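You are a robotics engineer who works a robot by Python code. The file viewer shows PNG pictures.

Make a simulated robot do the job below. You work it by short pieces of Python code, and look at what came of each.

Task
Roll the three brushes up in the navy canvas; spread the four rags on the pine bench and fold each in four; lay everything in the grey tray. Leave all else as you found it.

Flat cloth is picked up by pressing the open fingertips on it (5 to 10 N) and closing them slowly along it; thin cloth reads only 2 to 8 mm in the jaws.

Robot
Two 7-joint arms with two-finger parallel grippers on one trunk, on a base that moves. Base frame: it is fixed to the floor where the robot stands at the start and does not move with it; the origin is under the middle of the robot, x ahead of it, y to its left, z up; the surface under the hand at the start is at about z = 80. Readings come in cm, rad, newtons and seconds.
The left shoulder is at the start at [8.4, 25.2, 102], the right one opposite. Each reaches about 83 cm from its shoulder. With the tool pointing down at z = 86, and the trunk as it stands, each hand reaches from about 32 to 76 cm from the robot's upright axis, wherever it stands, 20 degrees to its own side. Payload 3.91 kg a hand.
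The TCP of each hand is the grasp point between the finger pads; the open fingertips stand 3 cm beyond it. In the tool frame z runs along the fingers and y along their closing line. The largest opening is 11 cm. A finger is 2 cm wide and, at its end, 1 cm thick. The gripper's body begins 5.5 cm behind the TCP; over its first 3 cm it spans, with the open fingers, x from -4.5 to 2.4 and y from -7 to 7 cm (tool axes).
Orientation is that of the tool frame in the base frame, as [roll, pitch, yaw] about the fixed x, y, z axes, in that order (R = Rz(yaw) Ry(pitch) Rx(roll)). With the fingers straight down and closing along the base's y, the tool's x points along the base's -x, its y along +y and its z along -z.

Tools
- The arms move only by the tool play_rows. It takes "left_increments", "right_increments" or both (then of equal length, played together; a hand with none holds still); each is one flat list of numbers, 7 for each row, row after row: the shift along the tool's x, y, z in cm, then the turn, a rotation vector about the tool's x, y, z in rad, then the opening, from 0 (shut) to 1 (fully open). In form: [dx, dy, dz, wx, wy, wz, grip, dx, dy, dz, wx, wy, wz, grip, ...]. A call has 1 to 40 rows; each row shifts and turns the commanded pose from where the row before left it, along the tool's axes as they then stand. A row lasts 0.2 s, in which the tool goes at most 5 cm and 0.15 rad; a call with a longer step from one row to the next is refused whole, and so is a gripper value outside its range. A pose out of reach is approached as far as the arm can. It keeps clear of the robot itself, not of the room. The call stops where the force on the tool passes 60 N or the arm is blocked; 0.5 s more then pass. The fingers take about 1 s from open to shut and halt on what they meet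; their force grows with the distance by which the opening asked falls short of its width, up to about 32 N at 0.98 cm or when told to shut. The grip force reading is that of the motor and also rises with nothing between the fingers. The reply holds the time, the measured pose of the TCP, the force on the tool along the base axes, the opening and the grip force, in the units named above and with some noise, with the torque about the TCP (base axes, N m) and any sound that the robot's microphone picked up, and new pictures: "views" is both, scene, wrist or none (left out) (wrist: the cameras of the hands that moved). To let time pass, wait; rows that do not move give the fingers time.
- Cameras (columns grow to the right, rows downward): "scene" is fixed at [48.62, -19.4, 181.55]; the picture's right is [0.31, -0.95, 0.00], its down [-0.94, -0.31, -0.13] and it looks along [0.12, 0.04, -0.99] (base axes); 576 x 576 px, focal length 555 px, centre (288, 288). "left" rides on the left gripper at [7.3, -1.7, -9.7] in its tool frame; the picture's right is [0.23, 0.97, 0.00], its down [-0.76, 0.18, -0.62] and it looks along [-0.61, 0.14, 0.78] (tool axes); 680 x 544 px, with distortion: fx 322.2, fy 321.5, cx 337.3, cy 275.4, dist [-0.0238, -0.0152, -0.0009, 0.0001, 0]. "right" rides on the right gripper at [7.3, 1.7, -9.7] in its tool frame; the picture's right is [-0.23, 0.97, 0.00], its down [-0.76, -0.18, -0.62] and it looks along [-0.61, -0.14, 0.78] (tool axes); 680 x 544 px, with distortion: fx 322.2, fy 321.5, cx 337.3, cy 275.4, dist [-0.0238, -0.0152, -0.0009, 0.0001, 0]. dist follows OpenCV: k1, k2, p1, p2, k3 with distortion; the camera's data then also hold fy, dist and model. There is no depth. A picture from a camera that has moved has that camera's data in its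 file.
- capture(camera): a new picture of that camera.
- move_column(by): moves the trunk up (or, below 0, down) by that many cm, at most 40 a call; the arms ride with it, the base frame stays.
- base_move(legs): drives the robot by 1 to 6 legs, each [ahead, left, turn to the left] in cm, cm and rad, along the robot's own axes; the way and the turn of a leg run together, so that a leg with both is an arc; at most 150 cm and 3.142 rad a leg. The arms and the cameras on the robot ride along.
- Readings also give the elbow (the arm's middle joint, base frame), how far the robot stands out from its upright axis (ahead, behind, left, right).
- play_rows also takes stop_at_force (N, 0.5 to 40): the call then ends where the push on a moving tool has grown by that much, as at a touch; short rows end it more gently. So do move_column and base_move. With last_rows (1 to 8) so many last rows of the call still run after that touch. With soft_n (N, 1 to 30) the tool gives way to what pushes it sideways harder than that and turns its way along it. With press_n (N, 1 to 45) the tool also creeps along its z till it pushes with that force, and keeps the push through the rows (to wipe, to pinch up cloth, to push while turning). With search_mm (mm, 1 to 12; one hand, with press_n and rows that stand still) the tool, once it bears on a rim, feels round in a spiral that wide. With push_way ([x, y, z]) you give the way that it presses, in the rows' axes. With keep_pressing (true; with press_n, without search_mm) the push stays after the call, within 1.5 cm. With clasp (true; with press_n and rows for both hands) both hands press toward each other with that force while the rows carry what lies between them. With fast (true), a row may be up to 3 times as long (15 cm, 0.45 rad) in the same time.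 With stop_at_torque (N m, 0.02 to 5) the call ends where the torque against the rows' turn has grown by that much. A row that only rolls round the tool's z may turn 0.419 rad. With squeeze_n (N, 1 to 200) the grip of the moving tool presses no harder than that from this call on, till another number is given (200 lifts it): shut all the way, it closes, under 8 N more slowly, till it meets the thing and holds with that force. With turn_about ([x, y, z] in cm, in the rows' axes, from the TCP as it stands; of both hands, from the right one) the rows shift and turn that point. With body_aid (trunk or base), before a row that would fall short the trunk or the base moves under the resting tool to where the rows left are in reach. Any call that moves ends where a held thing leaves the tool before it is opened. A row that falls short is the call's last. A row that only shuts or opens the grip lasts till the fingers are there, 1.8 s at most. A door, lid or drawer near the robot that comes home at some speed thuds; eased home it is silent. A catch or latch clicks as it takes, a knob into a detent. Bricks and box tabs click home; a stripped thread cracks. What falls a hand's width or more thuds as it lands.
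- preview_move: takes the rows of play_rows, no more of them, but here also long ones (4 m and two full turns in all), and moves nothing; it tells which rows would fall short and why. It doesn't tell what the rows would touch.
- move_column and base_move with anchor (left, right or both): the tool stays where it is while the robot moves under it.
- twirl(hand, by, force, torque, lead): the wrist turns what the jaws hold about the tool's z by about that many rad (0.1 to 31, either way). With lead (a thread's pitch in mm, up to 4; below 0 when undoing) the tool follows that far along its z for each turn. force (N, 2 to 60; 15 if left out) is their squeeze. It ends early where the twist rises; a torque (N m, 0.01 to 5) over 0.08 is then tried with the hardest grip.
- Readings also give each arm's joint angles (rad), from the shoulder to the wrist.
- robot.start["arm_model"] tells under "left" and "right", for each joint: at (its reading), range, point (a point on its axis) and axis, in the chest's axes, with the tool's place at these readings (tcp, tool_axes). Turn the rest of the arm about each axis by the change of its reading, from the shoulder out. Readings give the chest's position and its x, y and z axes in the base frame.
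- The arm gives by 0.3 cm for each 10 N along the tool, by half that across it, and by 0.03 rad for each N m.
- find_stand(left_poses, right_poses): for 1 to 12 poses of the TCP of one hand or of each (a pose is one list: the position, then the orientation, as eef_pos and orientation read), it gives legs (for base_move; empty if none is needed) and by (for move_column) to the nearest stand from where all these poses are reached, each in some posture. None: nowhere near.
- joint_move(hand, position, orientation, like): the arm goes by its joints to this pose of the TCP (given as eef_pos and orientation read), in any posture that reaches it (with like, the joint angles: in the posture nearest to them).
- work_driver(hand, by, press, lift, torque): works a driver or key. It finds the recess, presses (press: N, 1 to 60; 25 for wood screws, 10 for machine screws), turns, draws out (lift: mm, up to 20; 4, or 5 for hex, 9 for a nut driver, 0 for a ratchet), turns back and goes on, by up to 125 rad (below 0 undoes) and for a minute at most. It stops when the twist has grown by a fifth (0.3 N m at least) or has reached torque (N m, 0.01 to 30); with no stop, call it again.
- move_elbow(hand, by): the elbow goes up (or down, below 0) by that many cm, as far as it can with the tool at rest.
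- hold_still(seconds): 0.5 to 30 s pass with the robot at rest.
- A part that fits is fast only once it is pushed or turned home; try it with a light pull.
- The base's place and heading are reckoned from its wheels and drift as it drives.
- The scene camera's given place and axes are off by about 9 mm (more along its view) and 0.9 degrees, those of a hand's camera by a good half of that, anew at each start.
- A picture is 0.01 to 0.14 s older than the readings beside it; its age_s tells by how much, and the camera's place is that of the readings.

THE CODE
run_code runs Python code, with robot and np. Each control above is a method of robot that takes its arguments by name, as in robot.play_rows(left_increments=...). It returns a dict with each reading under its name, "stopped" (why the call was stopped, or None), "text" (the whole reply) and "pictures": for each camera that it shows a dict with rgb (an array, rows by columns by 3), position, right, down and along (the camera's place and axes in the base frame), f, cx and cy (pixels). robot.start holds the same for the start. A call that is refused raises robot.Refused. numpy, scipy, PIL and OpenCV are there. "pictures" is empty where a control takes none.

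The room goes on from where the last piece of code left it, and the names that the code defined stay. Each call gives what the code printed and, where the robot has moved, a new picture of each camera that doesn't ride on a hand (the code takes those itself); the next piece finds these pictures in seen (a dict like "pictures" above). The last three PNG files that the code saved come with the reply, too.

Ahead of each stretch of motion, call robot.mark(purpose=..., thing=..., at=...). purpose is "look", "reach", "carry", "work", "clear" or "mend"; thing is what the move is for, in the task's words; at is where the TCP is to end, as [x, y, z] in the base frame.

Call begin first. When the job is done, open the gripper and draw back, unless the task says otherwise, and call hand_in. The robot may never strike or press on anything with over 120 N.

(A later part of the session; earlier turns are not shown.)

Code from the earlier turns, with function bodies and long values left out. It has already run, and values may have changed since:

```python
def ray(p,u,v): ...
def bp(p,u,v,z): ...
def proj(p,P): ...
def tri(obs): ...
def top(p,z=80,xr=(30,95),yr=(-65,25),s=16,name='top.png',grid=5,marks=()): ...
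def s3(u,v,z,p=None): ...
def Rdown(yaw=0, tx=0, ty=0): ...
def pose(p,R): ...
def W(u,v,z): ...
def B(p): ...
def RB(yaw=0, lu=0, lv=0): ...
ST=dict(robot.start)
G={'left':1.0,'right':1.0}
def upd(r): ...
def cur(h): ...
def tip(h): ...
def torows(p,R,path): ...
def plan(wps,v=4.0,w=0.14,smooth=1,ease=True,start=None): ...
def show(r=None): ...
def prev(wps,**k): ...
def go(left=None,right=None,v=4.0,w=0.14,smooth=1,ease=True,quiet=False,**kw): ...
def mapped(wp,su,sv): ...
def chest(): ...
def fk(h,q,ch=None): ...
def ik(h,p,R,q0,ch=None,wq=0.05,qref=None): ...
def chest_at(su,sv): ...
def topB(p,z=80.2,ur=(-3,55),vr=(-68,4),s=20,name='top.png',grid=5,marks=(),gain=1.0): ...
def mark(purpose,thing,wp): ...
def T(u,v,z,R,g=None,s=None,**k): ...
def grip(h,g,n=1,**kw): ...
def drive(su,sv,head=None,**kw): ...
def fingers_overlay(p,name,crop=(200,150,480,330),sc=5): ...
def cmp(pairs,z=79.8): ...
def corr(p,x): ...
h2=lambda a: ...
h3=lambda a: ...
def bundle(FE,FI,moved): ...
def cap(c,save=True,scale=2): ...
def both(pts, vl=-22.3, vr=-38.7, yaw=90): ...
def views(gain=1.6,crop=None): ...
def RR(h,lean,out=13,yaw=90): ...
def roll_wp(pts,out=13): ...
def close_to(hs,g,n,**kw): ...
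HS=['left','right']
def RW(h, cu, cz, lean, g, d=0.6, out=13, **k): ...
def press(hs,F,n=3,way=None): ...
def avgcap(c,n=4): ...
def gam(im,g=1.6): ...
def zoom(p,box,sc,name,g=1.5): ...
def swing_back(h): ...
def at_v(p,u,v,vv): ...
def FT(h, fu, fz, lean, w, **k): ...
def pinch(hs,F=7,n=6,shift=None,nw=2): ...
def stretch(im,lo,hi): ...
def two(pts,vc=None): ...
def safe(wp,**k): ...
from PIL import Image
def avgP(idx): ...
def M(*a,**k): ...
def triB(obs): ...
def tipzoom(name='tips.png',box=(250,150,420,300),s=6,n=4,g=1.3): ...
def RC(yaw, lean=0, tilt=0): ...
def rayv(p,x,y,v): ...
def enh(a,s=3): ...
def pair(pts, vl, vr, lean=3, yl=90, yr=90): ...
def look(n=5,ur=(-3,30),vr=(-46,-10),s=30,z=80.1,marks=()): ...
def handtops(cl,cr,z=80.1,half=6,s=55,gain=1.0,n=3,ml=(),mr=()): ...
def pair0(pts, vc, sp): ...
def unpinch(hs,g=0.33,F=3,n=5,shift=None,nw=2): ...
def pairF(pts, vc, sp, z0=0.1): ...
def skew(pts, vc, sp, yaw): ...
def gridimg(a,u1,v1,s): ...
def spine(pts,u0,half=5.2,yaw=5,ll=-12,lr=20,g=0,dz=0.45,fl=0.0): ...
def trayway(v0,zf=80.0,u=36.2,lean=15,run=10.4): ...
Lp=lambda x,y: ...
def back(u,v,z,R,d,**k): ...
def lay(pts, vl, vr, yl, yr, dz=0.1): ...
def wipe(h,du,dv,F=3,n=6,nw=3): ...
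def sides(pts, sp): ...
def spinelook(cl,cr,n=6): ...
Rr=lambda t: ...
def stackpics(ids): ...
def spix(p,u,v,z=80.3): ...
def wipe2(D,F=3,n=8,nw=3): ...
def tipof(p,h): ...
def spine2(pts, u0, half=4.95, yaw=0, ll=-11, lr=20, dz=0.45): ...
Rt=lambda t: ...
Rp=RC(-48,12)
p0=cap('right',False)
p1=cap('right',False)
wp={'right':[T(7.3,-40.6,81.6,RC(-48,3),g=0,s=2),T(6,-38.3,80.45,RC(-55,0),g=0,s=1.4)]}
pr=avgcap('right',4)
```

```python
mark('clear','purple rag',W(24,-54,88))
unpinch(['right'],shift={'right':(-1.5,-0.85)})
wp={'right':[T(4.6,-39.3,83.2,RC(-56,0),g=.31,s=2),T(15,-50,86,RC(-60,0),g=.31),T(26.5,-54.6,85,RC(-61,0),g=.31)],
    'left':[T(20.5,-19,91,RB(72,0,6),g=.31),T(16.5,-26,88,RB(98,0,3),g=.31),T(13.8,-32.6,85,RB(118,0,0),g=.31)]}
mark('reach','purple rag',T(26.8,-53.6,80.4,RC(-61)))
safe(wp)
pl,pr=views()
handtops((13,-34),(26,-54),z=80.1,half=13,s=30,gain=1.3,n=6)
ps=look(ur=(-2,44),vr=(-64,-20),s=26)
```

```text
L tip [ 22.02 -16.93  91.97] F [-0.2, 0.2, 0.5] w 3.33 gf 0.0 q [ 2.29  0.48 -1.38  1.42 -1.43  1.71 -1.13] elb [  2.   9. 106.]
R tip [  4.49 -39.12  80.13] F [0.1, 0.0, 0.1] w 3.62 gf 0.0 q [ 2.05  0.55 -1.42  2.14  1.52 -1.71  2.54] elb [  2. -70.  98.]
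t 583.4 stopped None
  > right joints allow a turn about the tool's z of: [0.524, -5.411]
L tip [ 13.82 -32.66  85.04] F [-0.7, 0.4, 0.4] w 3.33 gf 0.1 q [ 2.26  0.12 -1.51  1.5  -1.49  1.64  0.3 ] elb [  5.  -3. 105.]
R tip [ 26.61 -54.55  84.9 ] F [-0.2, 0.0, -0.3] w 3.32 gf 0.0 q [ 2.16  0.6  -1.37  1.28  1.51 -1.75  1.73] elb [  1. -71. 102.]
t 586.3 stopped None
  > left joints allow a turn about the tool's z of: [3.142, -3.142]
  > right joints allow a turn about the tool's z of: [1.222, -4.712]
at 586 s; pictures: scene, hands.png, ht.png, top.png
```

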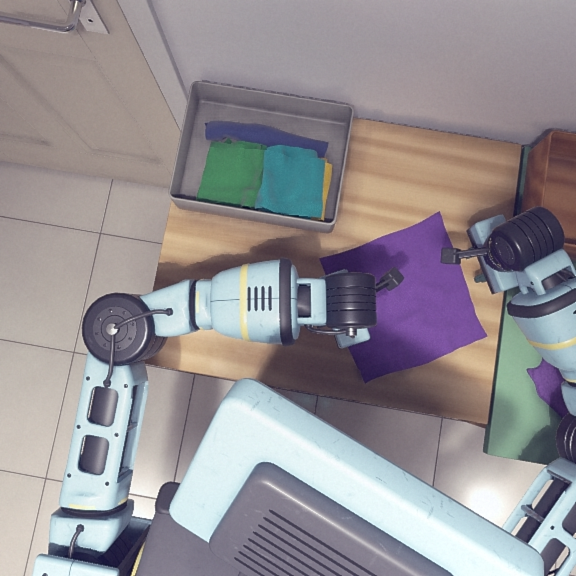

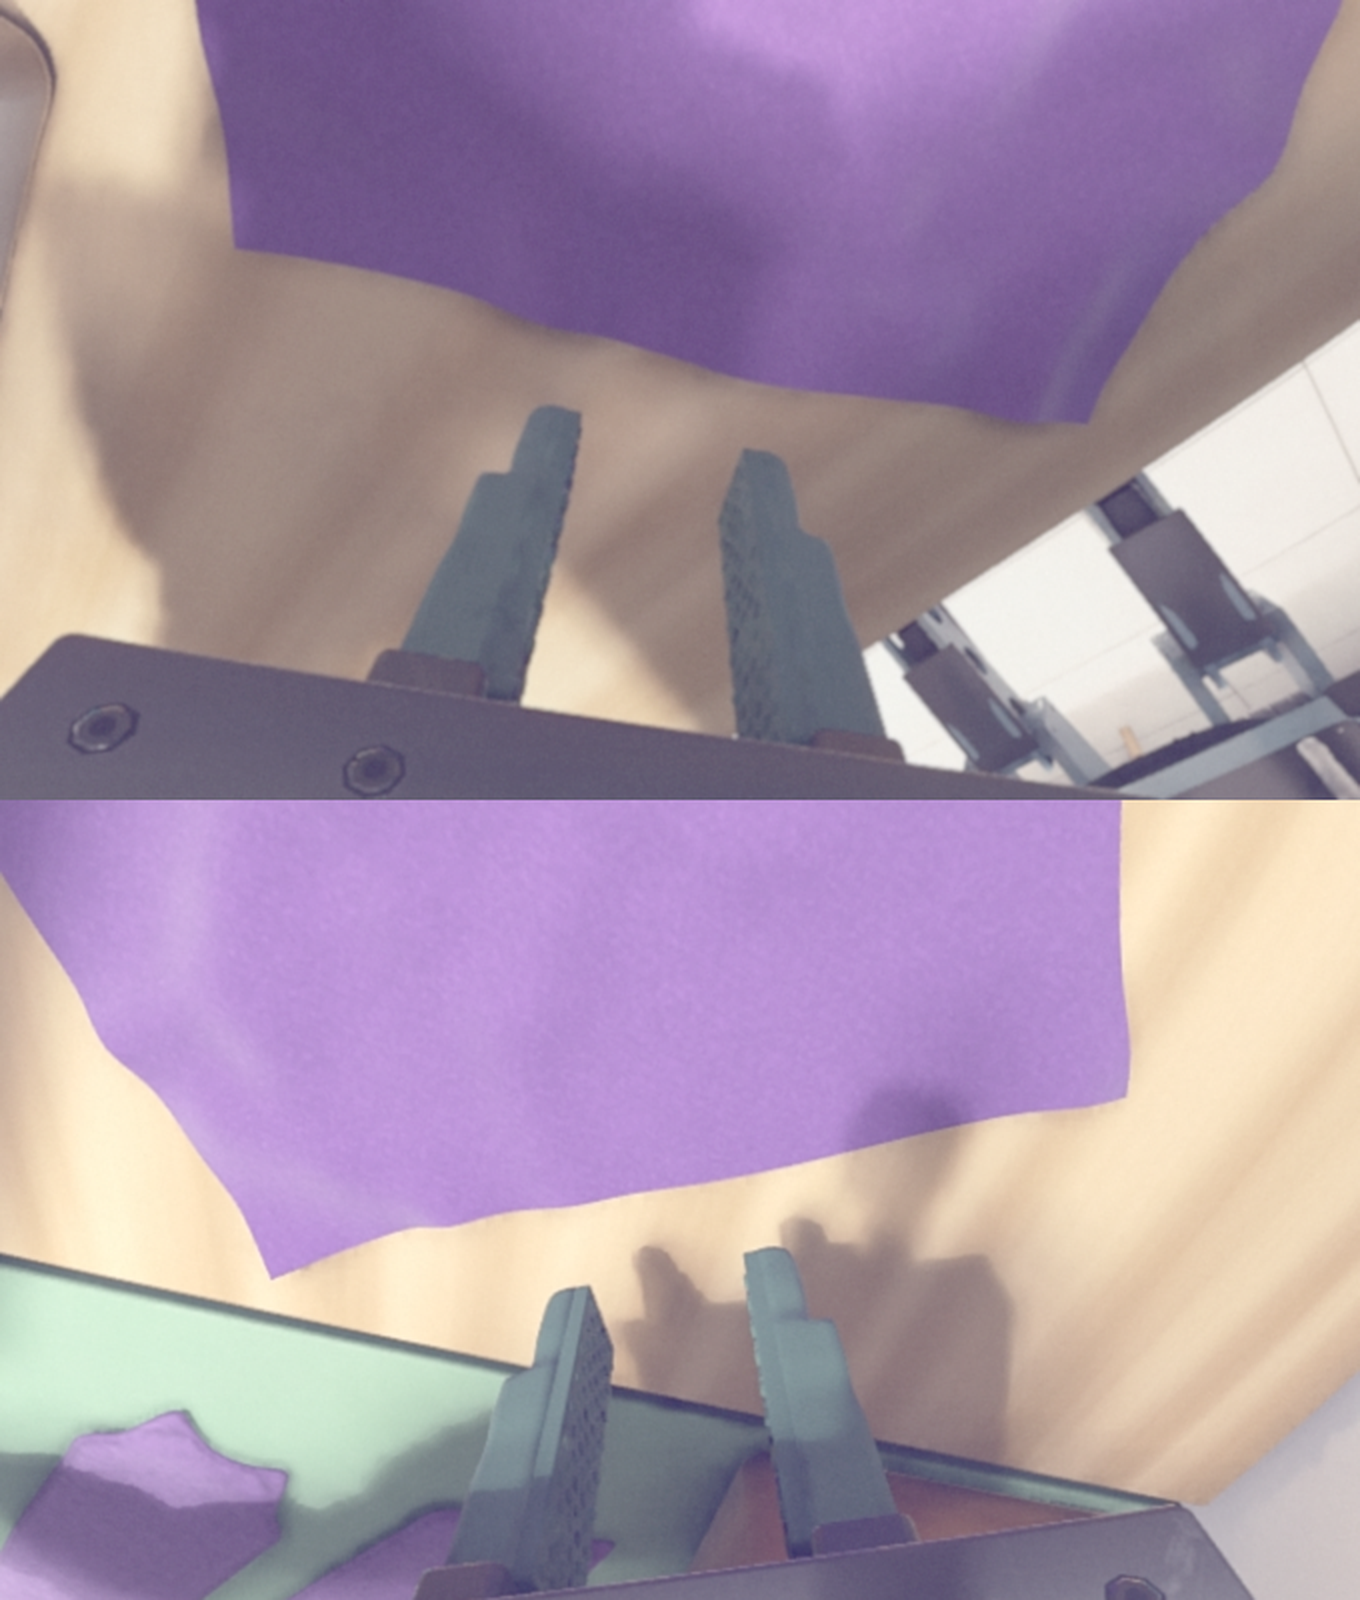

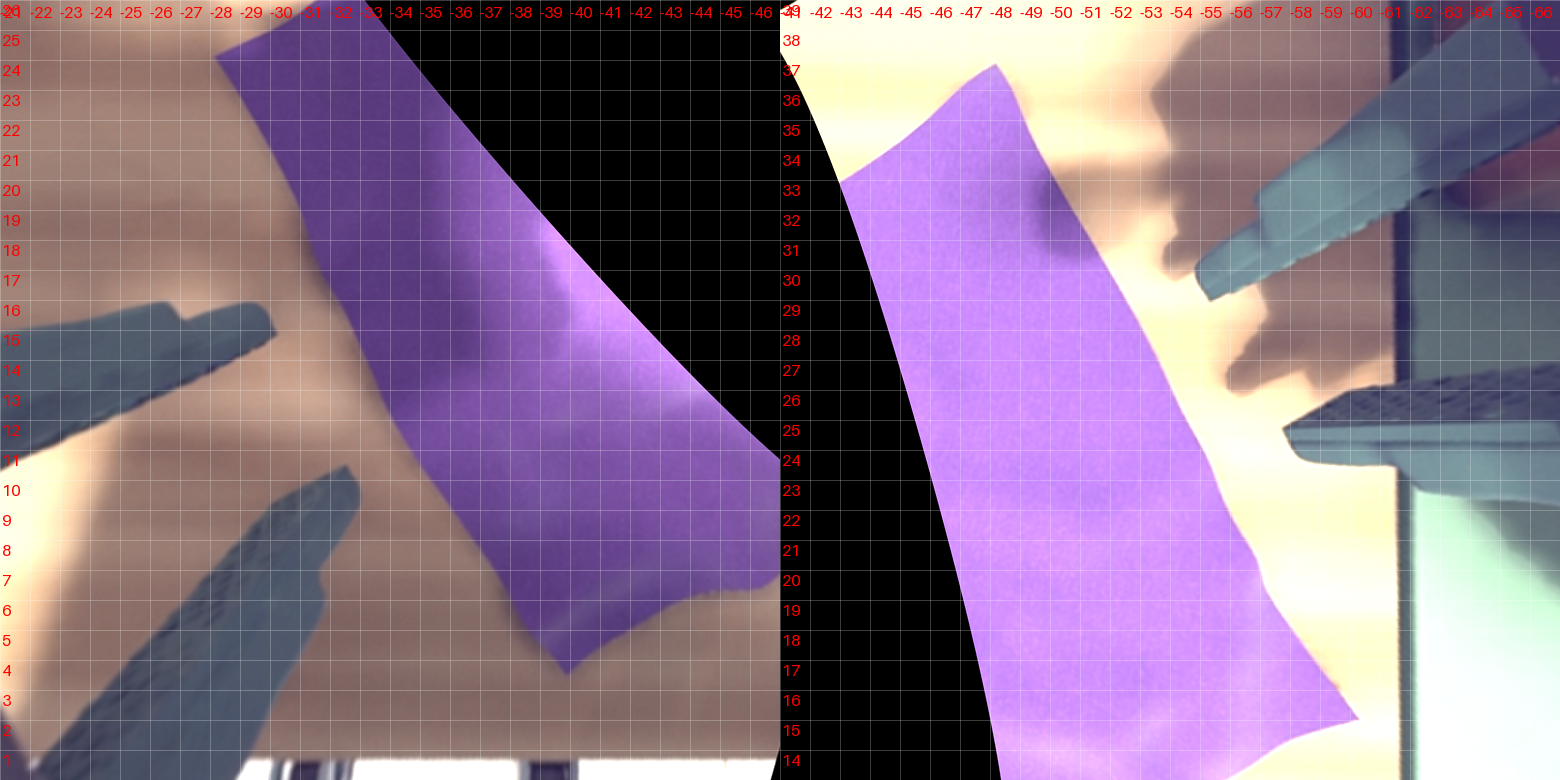

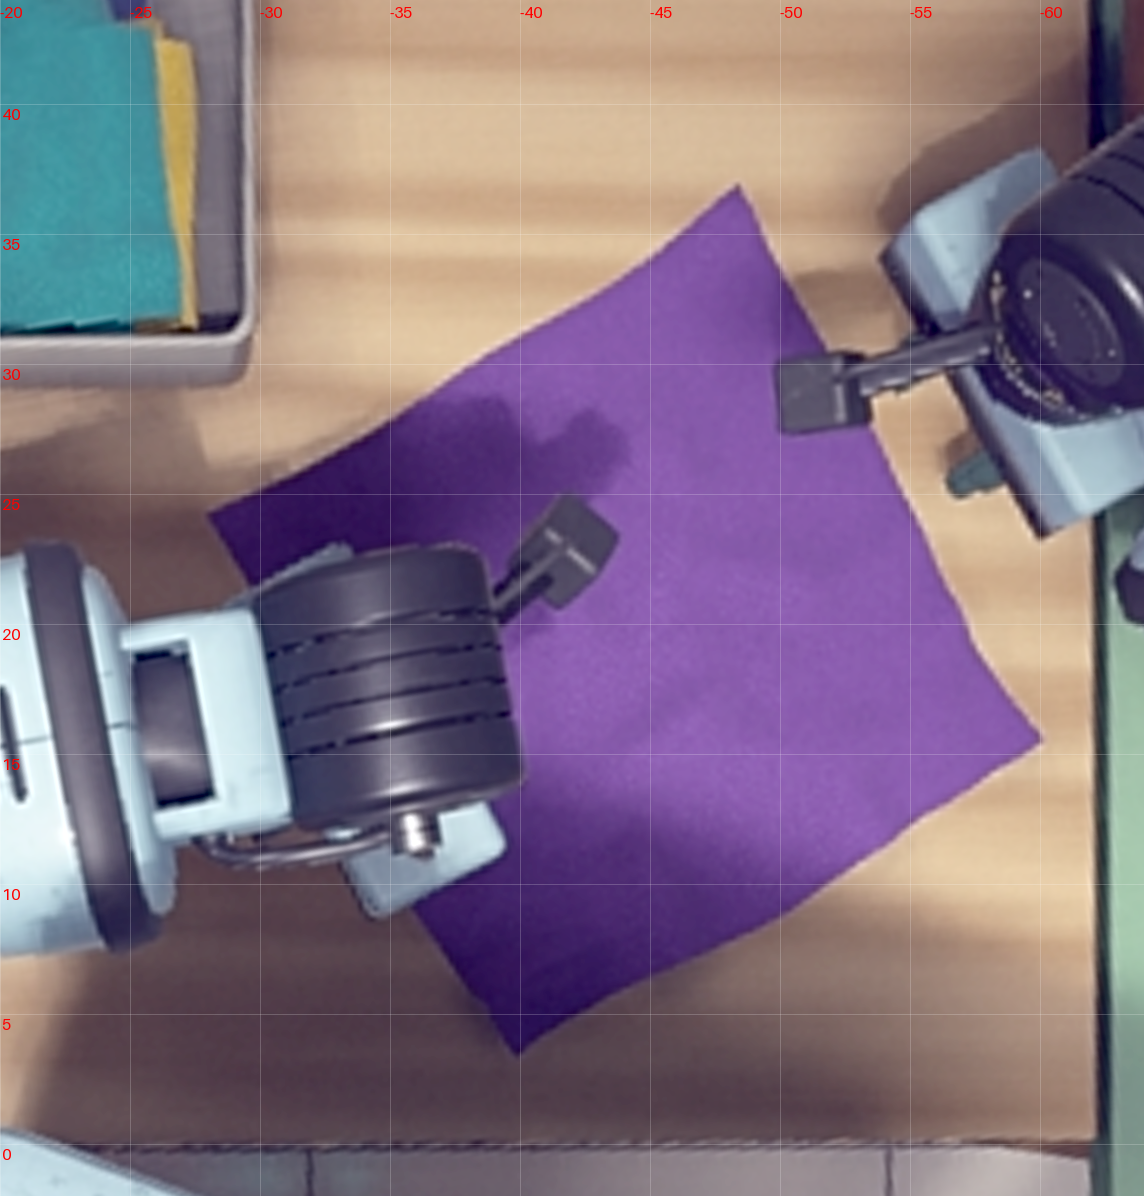

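```python
safe({'left':[T(14.1,-33.5,80.35,RB(118),g=0.31,s=2)],'right':[T(26.36,-53.6,80.45,RB(-62.3),g=0.31,s=2)]},quiet=True)
pinch(HS,F=7,n=7,nw=3,shift={'left':(0.15,-0.26),'right':(-0.15,0.26)})
tipzoom(box=(200,130,480,320),s=4)
def sides2(pts,sp):
    # as sides, right hand turned half round; the lean follows the fold line
    L=[];R=[]
    for u,vc,z,s,yw,t,g in pts:
        a=np.radians(yw); du,dv=-np.sin(a)*sp/2,np.cos(a)*sp/2
        L.append(T(u+du,vc+dv,z,RB(90+yw,t*np.cos(a),t*np.sin(a)),g=g,s=s)); R.append(T(u-du,vc-dv,z+0.15,RB(-90+yw,t*np.cos(a),t*np.sin(a)),g=g,s=s))
    return {'left':L,'right':R}
for yw in (0,4,8,12,16):
    c,s_=np.cos(np.radians(yw)),np.sin(np.radians(yw))
    P=lambda d,z,s,t,g=0:(14.3+d*c,-26+d*s_,z,s,yw,t,g)
    wp=sides2([(19.5,-42,86,2.5,29,0,0),(18.5,-35,93,3,(29+yw)/2,0,0),P(7.5,93.6,2.2,-3),P(6,91.3,1.5,-8),P(1.7,87.8,2,-12),P(-3.3,83.4,2,-14),P(-5.5,81.2,1.2,-15),P(-7,84,2,-14)],23.2)
    print(yw,prev(wp)[:220])
```

```text
L tip [ 14.15 -33.76  79.83] F [-0.4, 1.7, 8.8] w 0.14 gf 32.1 q [ 2.18  0.09 -1.57  1.47 -1.57  1.57  0.29] elb [  5.  -4. 102.]
R tip [ 26.3  -53.35  80.  ] F [0.8, -0.3, 6.7] w 0.0 gf 23.1 q [ 2.06  0.6  -1.37  1.32  1.44 -1.67  1.8 ] elb [  1. -71.  99.]
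t 595.5 stopped None
  > left joints allow a turn about the tool's z of: [3.142, -2.618]
  > right joints allow a turn about the tool's z of: [1.222, -4.712]
0 right hand would fall short: row 25, 26, 27, 28 (row 25: joint 6, 7 at its end (1 is at the shoulder); short by 1.0 cm and 0.0 rad; another posture of the arm reaches the last pose; with body_aid the robot looks for a pl
4 every row is in reach
8 every row is in reach
12 every row is in reach
16 every row is in reach
at 596 s; pictures: scene, tips.png
```

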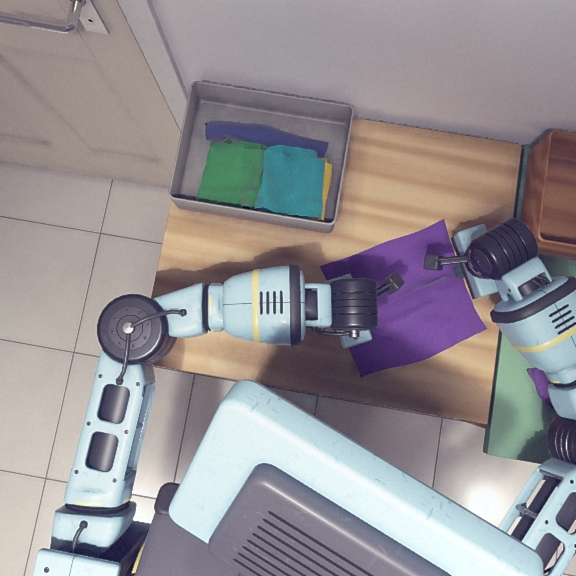

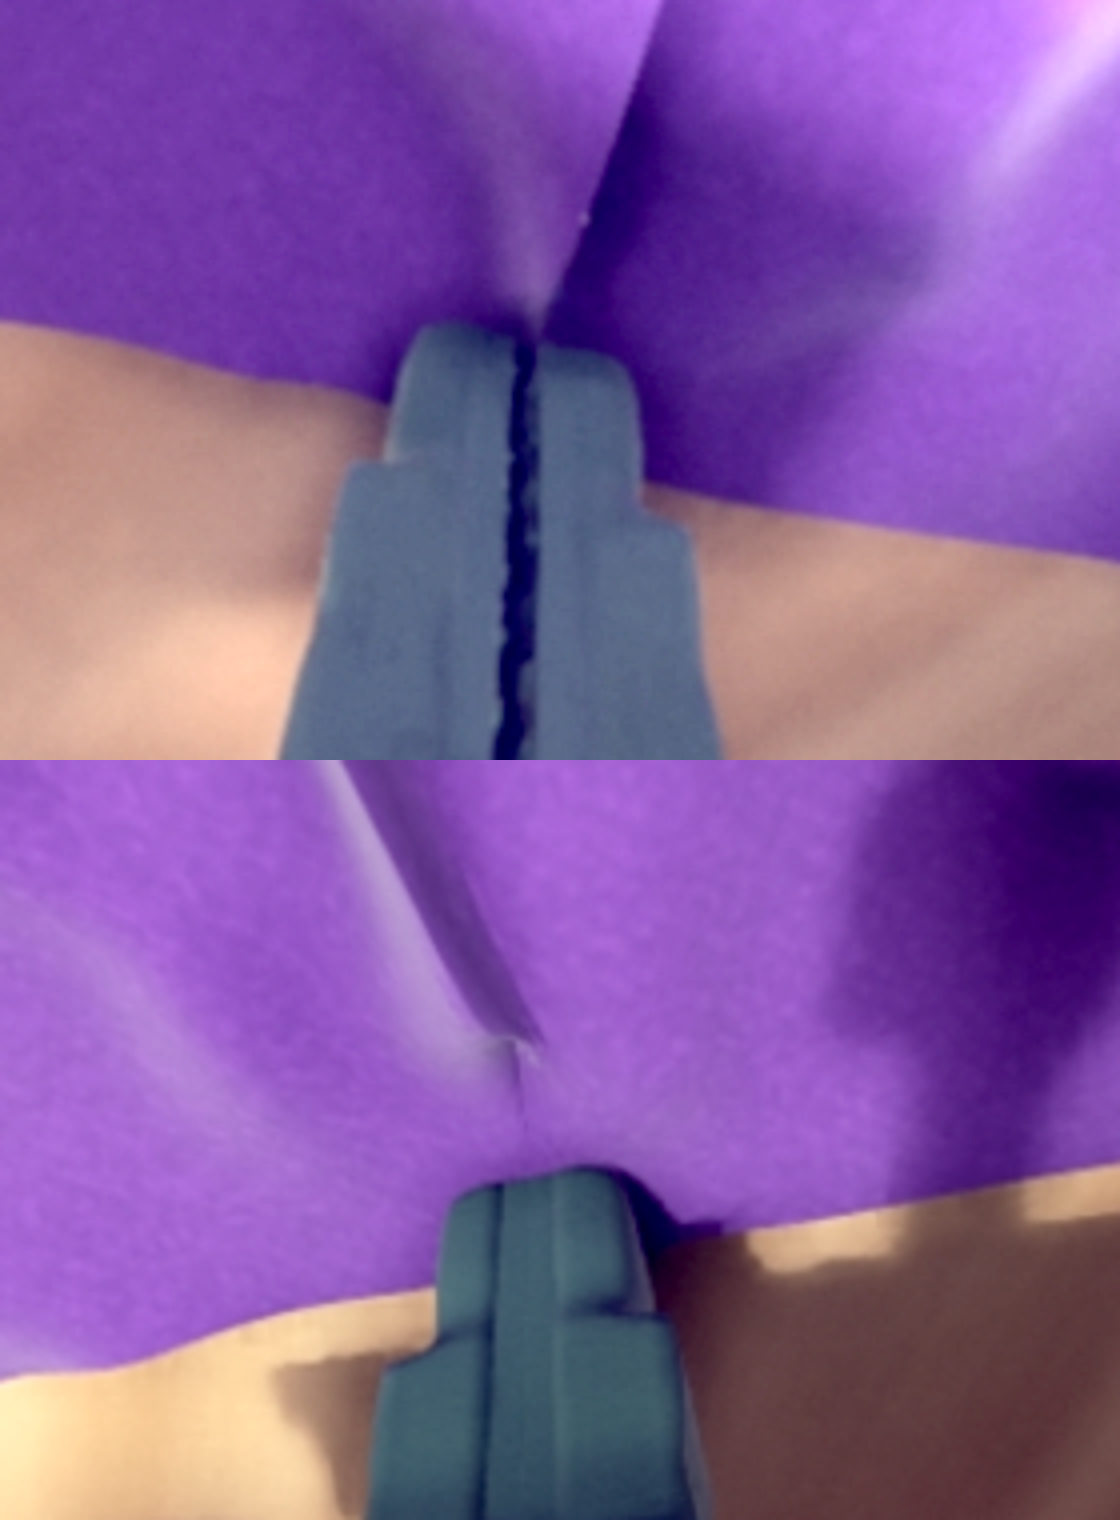

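```python
mark('mend','purple rag',T(26.3,-53.5,80.4,RB(-62.3)))
unpinch(['right'],g=0.31,F=4,n=5,nw=1)
safe({'right':[T(26.3,-53.4,81.8,RB(-62.3),g=0.31,s=1.5)]},quiet=True)
pr=avgcap('right',6)
enh(pr['rgb'][80:330,160:520],4).save('a.png')
handtops(None,(26,-53),z=80.1,half=7,s=70,gain=1.0,n=4)
ps=look(ur=(-2,44),vr=(-64,-20),s=26)
```

```text
L tip [ 14.16 -33.76  79.83] F [-1.0, 1.7, 9.0] w 0.14 gf 31.7 q [ 2.18  0.09 -1.57  1.47 -1.57  1.57  0.29] elb [  5.  -4. 102.]
R tip [ 26.22 -53.3   80.  ] F [0.7, -0.4, 2.9] w 3.43 gf 0.1 q [ 2.07  0.59 -1.37  1.32  1.44 -1.68  1.8 ] elb [  1. -71.  99.]
t 598.2 stopped None
  > right joints allow a turn about the tool's z of: [1.222, -4.712]
at 599 s; pictures: scene, a.png, ht.png, top.png
```

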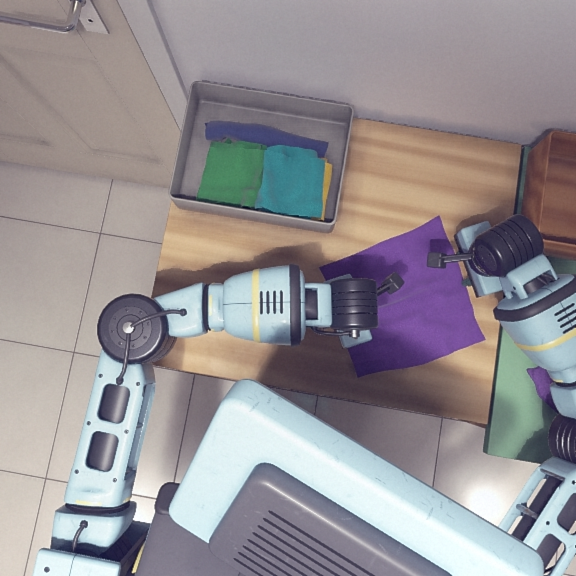

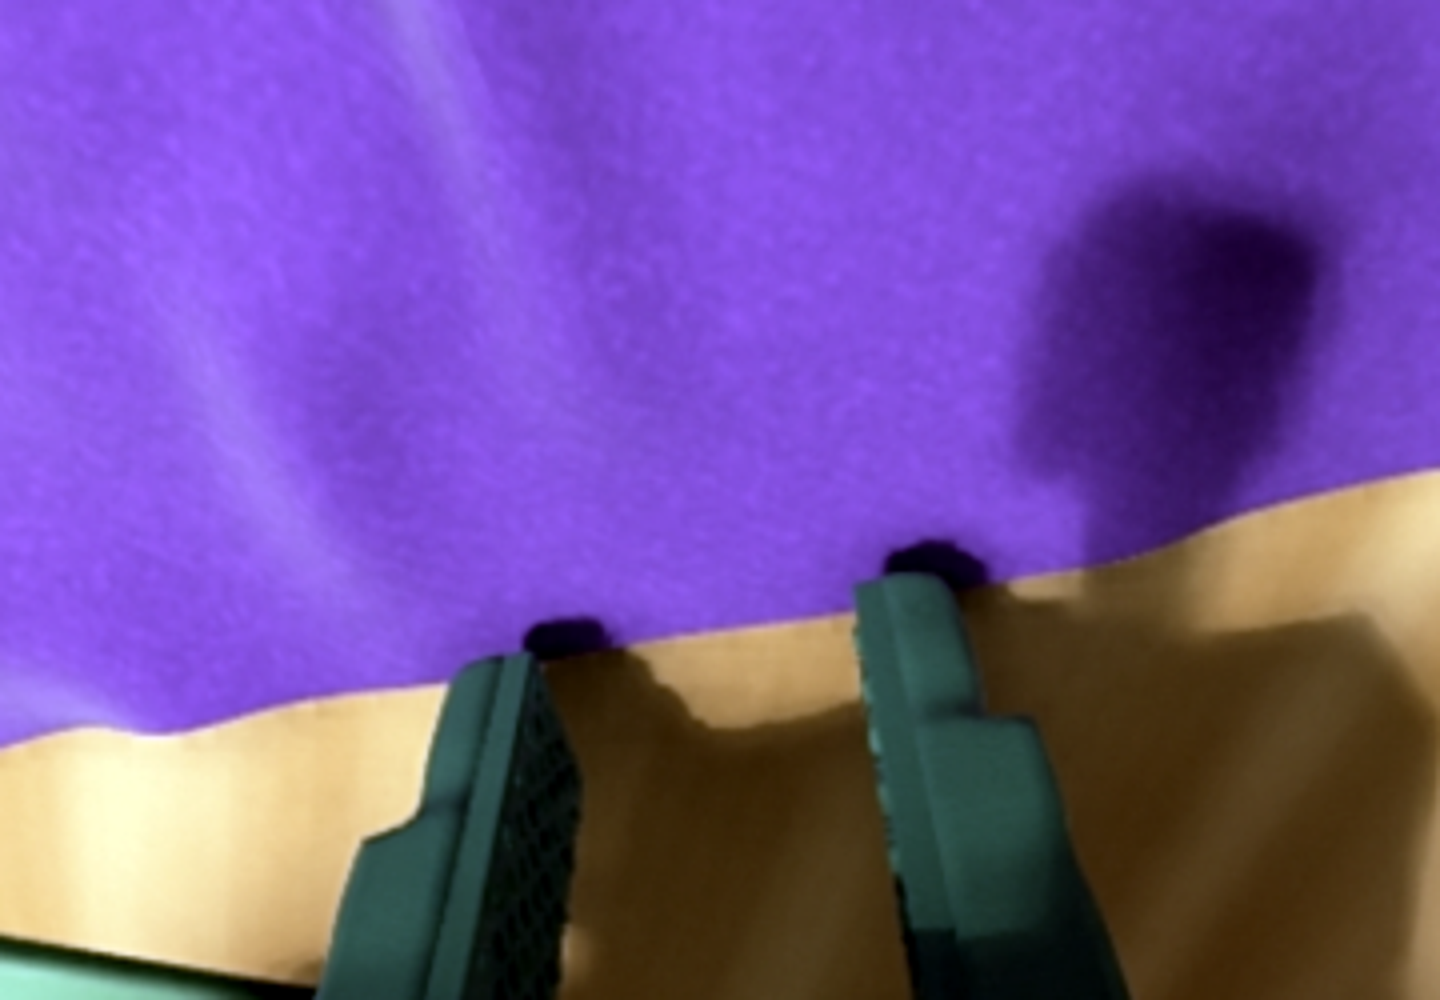

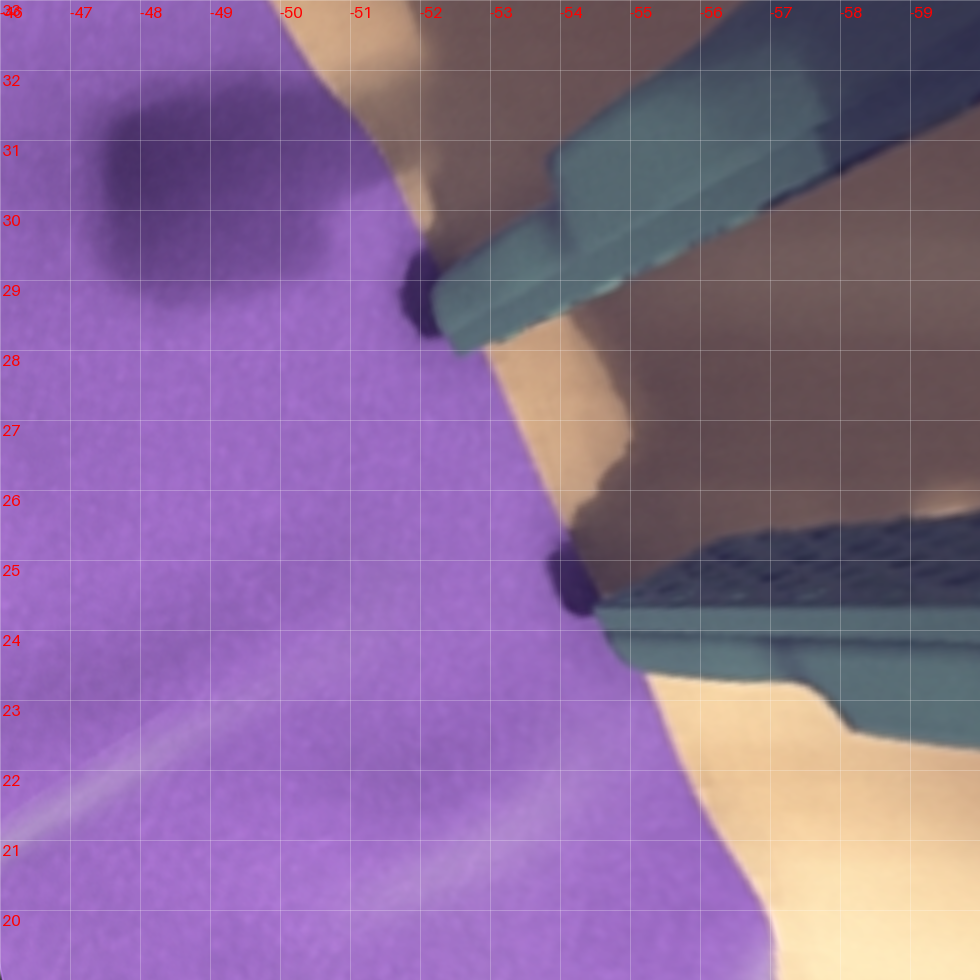

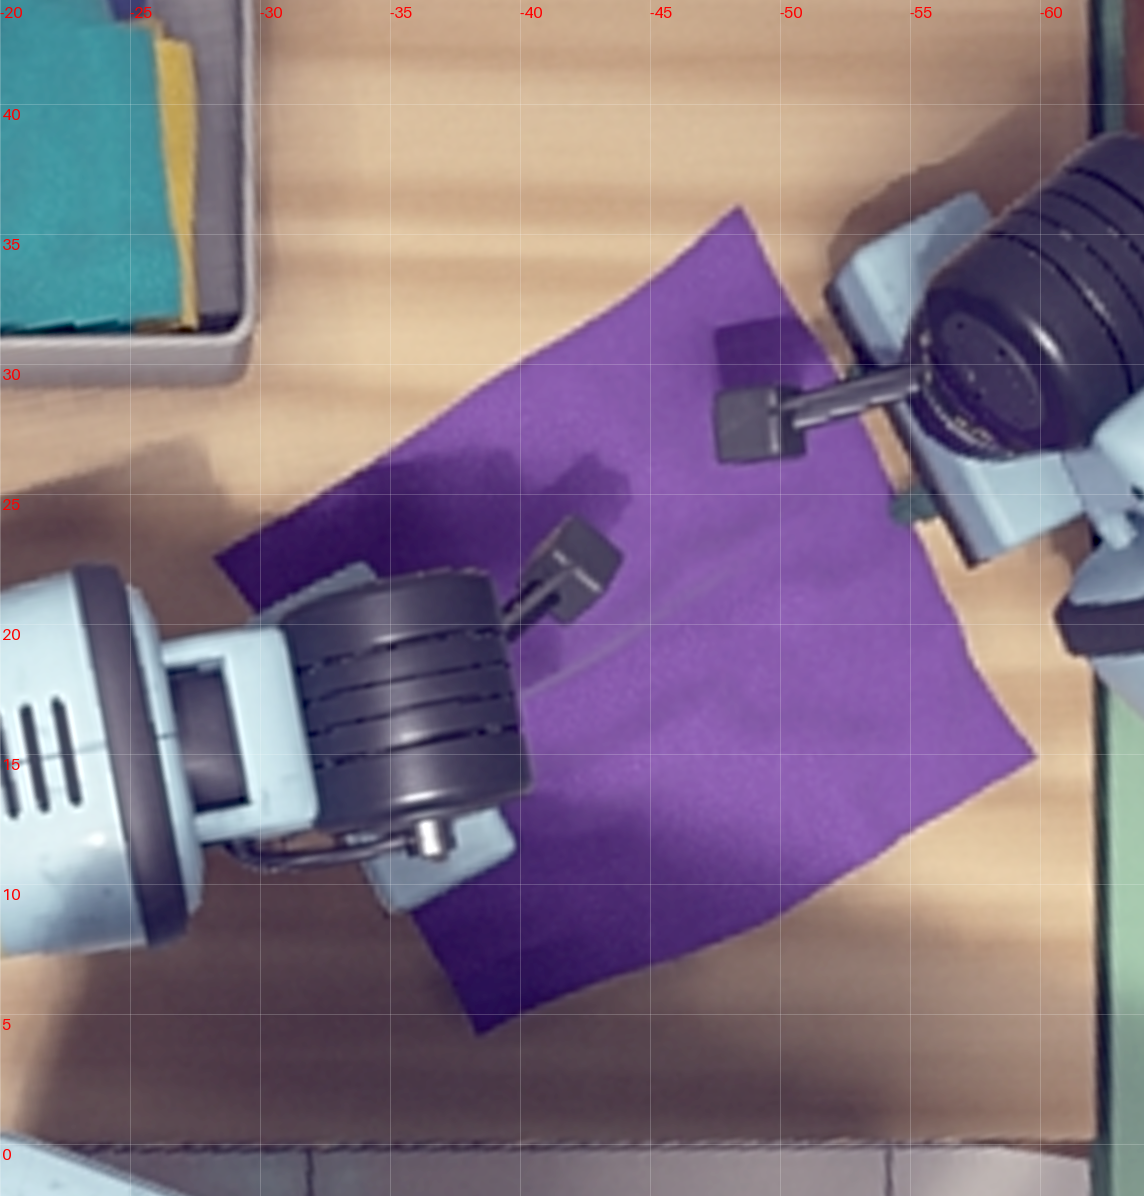

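```python
safe({'right':[T(25.7,-53.55,80.4,RB(-63.5),g=0.33,s=1.2)]},quiet=True)
def halfpinch(h,g1,F=6,n=4,nw=3,shift=(0,0)):
    d=cur(h)[1].inv().apply(W(*shift,0)-W(0,0,0))/n; g0=G[h]
    rows=[0,0,0,0,0,0,float(g0)]*nw
    for k in range(1,n+1): rows+=[float(d[0]),float(d[1]),0,0,0,0,float(g0+(g1-g0)*k/n)]
    r=upd(robot.play_rows(**{h+'_increments':rows},press_n=F,squeeze_n=200)); G[h]=g1; show(r); return r
halfpinch('right',0.16,F=6,shift=(-0.12,0.24))
pr=avgcap('right',5)
enh(pr['rgb'][120:320,200:480],5).save('a.png')
```

```text
L tip [ 14.15 -33.76  79.83] F [-0.5, 1.6, 8.6] w 0.14 gf 32.1 q [ 2.18  0.09 -1.57  1.47 -1.57  1.57  0.29] elb [  5.  -4. 102.]
R tip [ 25.63 -53.33  80.  ] F [0.7, -1.6, 6.6] w 1.75 gf 0.5 q [ 2.05  0.61 -1.35  1.35  1.44 -1.69  1.83] elb [  1. -72.  99.]
t 602.7 stopped None
  > right joints allow a turn about the tool's z of: [1.222, -4.712]
at 603 s; pictures: scene, a.png
```

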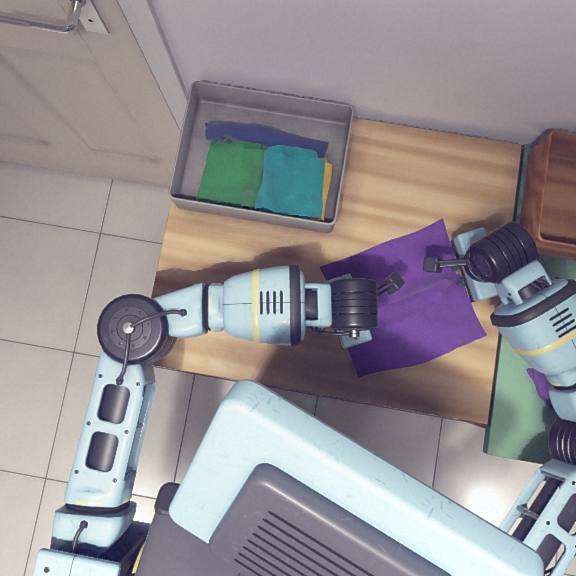

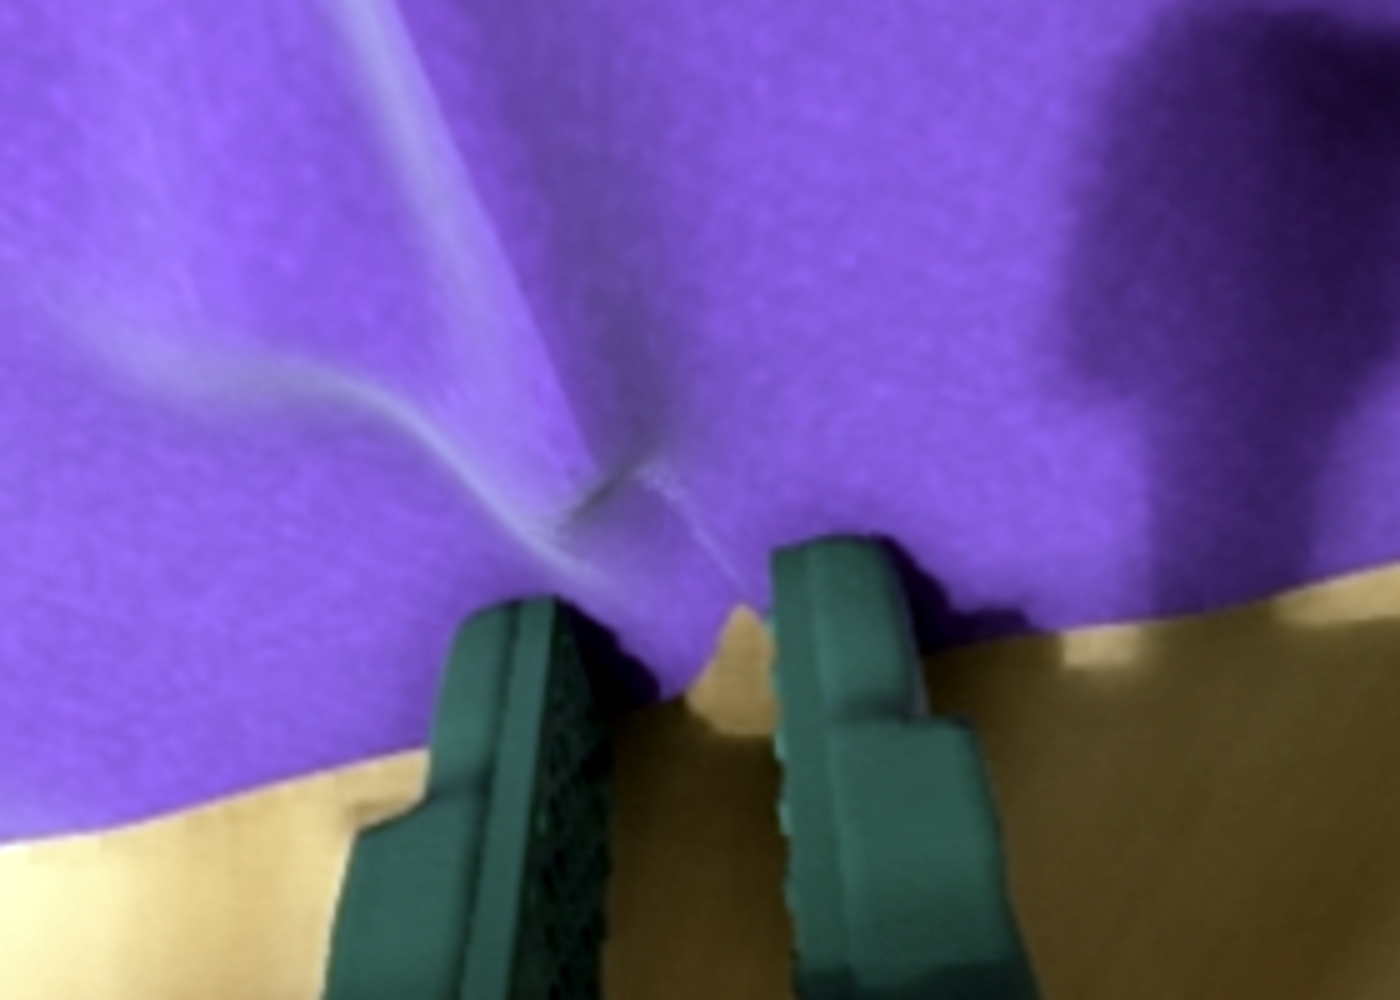

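```python
safe({'right':[T(25.6,-53.3,81.3,RB(-63.5),g=0.17,s=1.3),T(24.95,-52.15,81.4,RB(-63.5),g=0.33,n=2),T(24.95,-52.15,80.4,RB(-63.5),g=0.33,s=1.1)]},quiet=True)
p0=avgcap('right',3)
halfpinch('right',0.16,F=6,shift=(-0.1,0.2))
p1=avgcap('right',4)
Image.fromarray(np.vstack([np.array(enh(p['rgb'][120:320,200:480],4)) for p in (p0,p1)])).save('a.png')
```

```text
L tip [ 14.15 -33.76  79.83] F [-0.5, 1.4, 7.7] w 0.14 gf 31.5 q [ 2.18  0.09 -1.57  1.47 -1.57  1.57  0.29] elb [  5.  -4. 102.]
R tip [ 24.84 -51.91  79.99] F [-0.3, -1.0, 6.8] w 1.57 gf 1.5 q [ 2.04  0.6  -1.34  1.39  1.44 -1.7   1.88] elb [  1. -71.  98.]
t 611.7 stopped None
  > right joints allow a turn about the tool's z of: [1.047, -4.887]
at 612 s; pictures: scene, a.png
```

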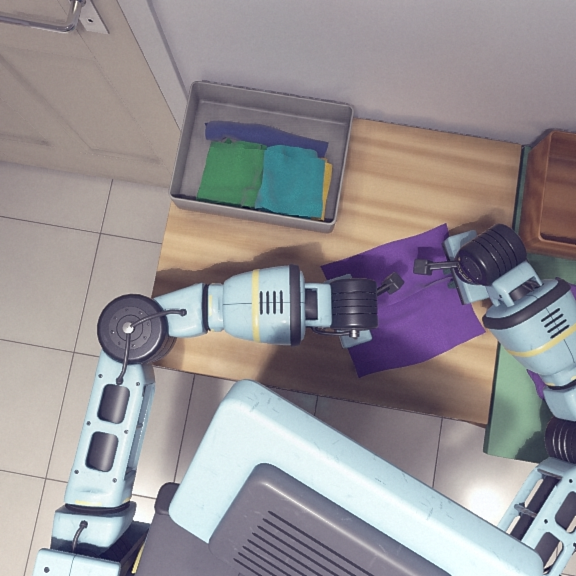

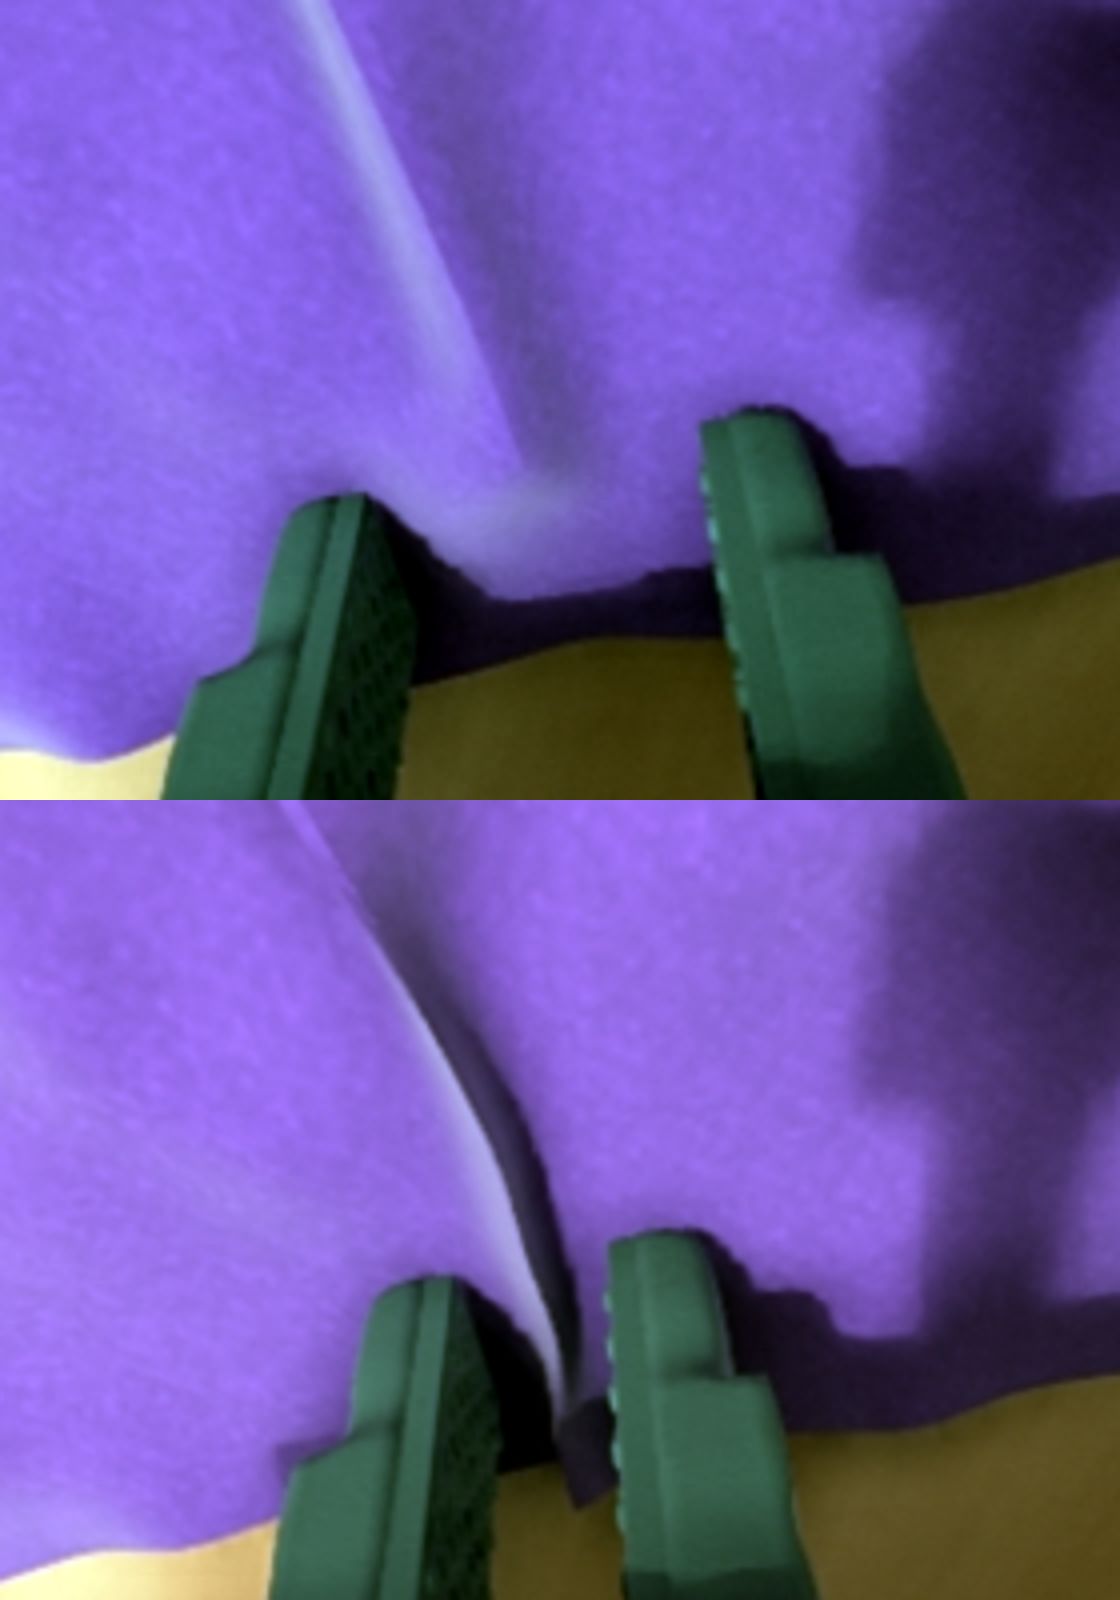

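```python
pinch(['right'],F=6,n=3,nw=0)
if ST['right_grip_width']>0.3: r=grip('right',0.0,n=2,squeeze_n=25); show(r)
if ST['right_grip_width']>0.08:
    yw=5; c,s_=np.cos(np.radians(yw)),np.sin(np.radians(yw))
    P=lambda d,z,s,t,g=0:(14.3+d*c,-26+d*s_,z,s,yw,t,g)
    wp=sides2([(19.3,-42,86,2.5,30,0,0),(18.3,-35,93.3,3,18,0,0),P(7.5,93.8,2.2,-3)],21.2)
    mark('work','purple rag',T(8,-16,81.2,RB(95)))
    safe(wp,squeeze_n=25)
pl,pr=views()
```

```text
L tip [ 14.15 -33.76  79.83] F [-0.6, 1.5, 8.5] w 0.14 gf 31.6 q [ 2.18  0.09 -1.57  1.47 -1.57  1.57  0.29] elb [  5.  -4. 102.]
R tip [ 24.83 -51.88  79.99] F [0.4, 0.0, 6.1] w 0.26 gf 13.0 q [ 2.04  0.6  -1.34  1.39  1.43 -1.7   1.88] elb [  1. -71.  98.]
t 617.9 stopped None
  > right joints allow a turn about the tool's z of: [1.047, -4.887]
L tip [ 20.95 -14.9   93.5 ] F [-0.5, 0.3, 0.7] w 0.14 gf 32.5 q [ 2.39  0.49 -1.47  1.49 -1.45  1.77 -0.47] elb [  2.   9. 109.]
R tip [ 22.72 -35.95  93.6 ] F [-0.1, -0.1, -0.4] w 0.23 gf 31.6 q [ 2.38  0.26 -1.46  1.28  1.67 -1.76  2.52] elb [  4. -60. 109.]
t 621.4 stopped None
  > left joints allow a turn about the tool's z of: [2.443, -3.491]
  > right joints allow a turn about the tool's z of: [0.524, -5.411]
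at 621 s; pictures: scene, hands.png
```

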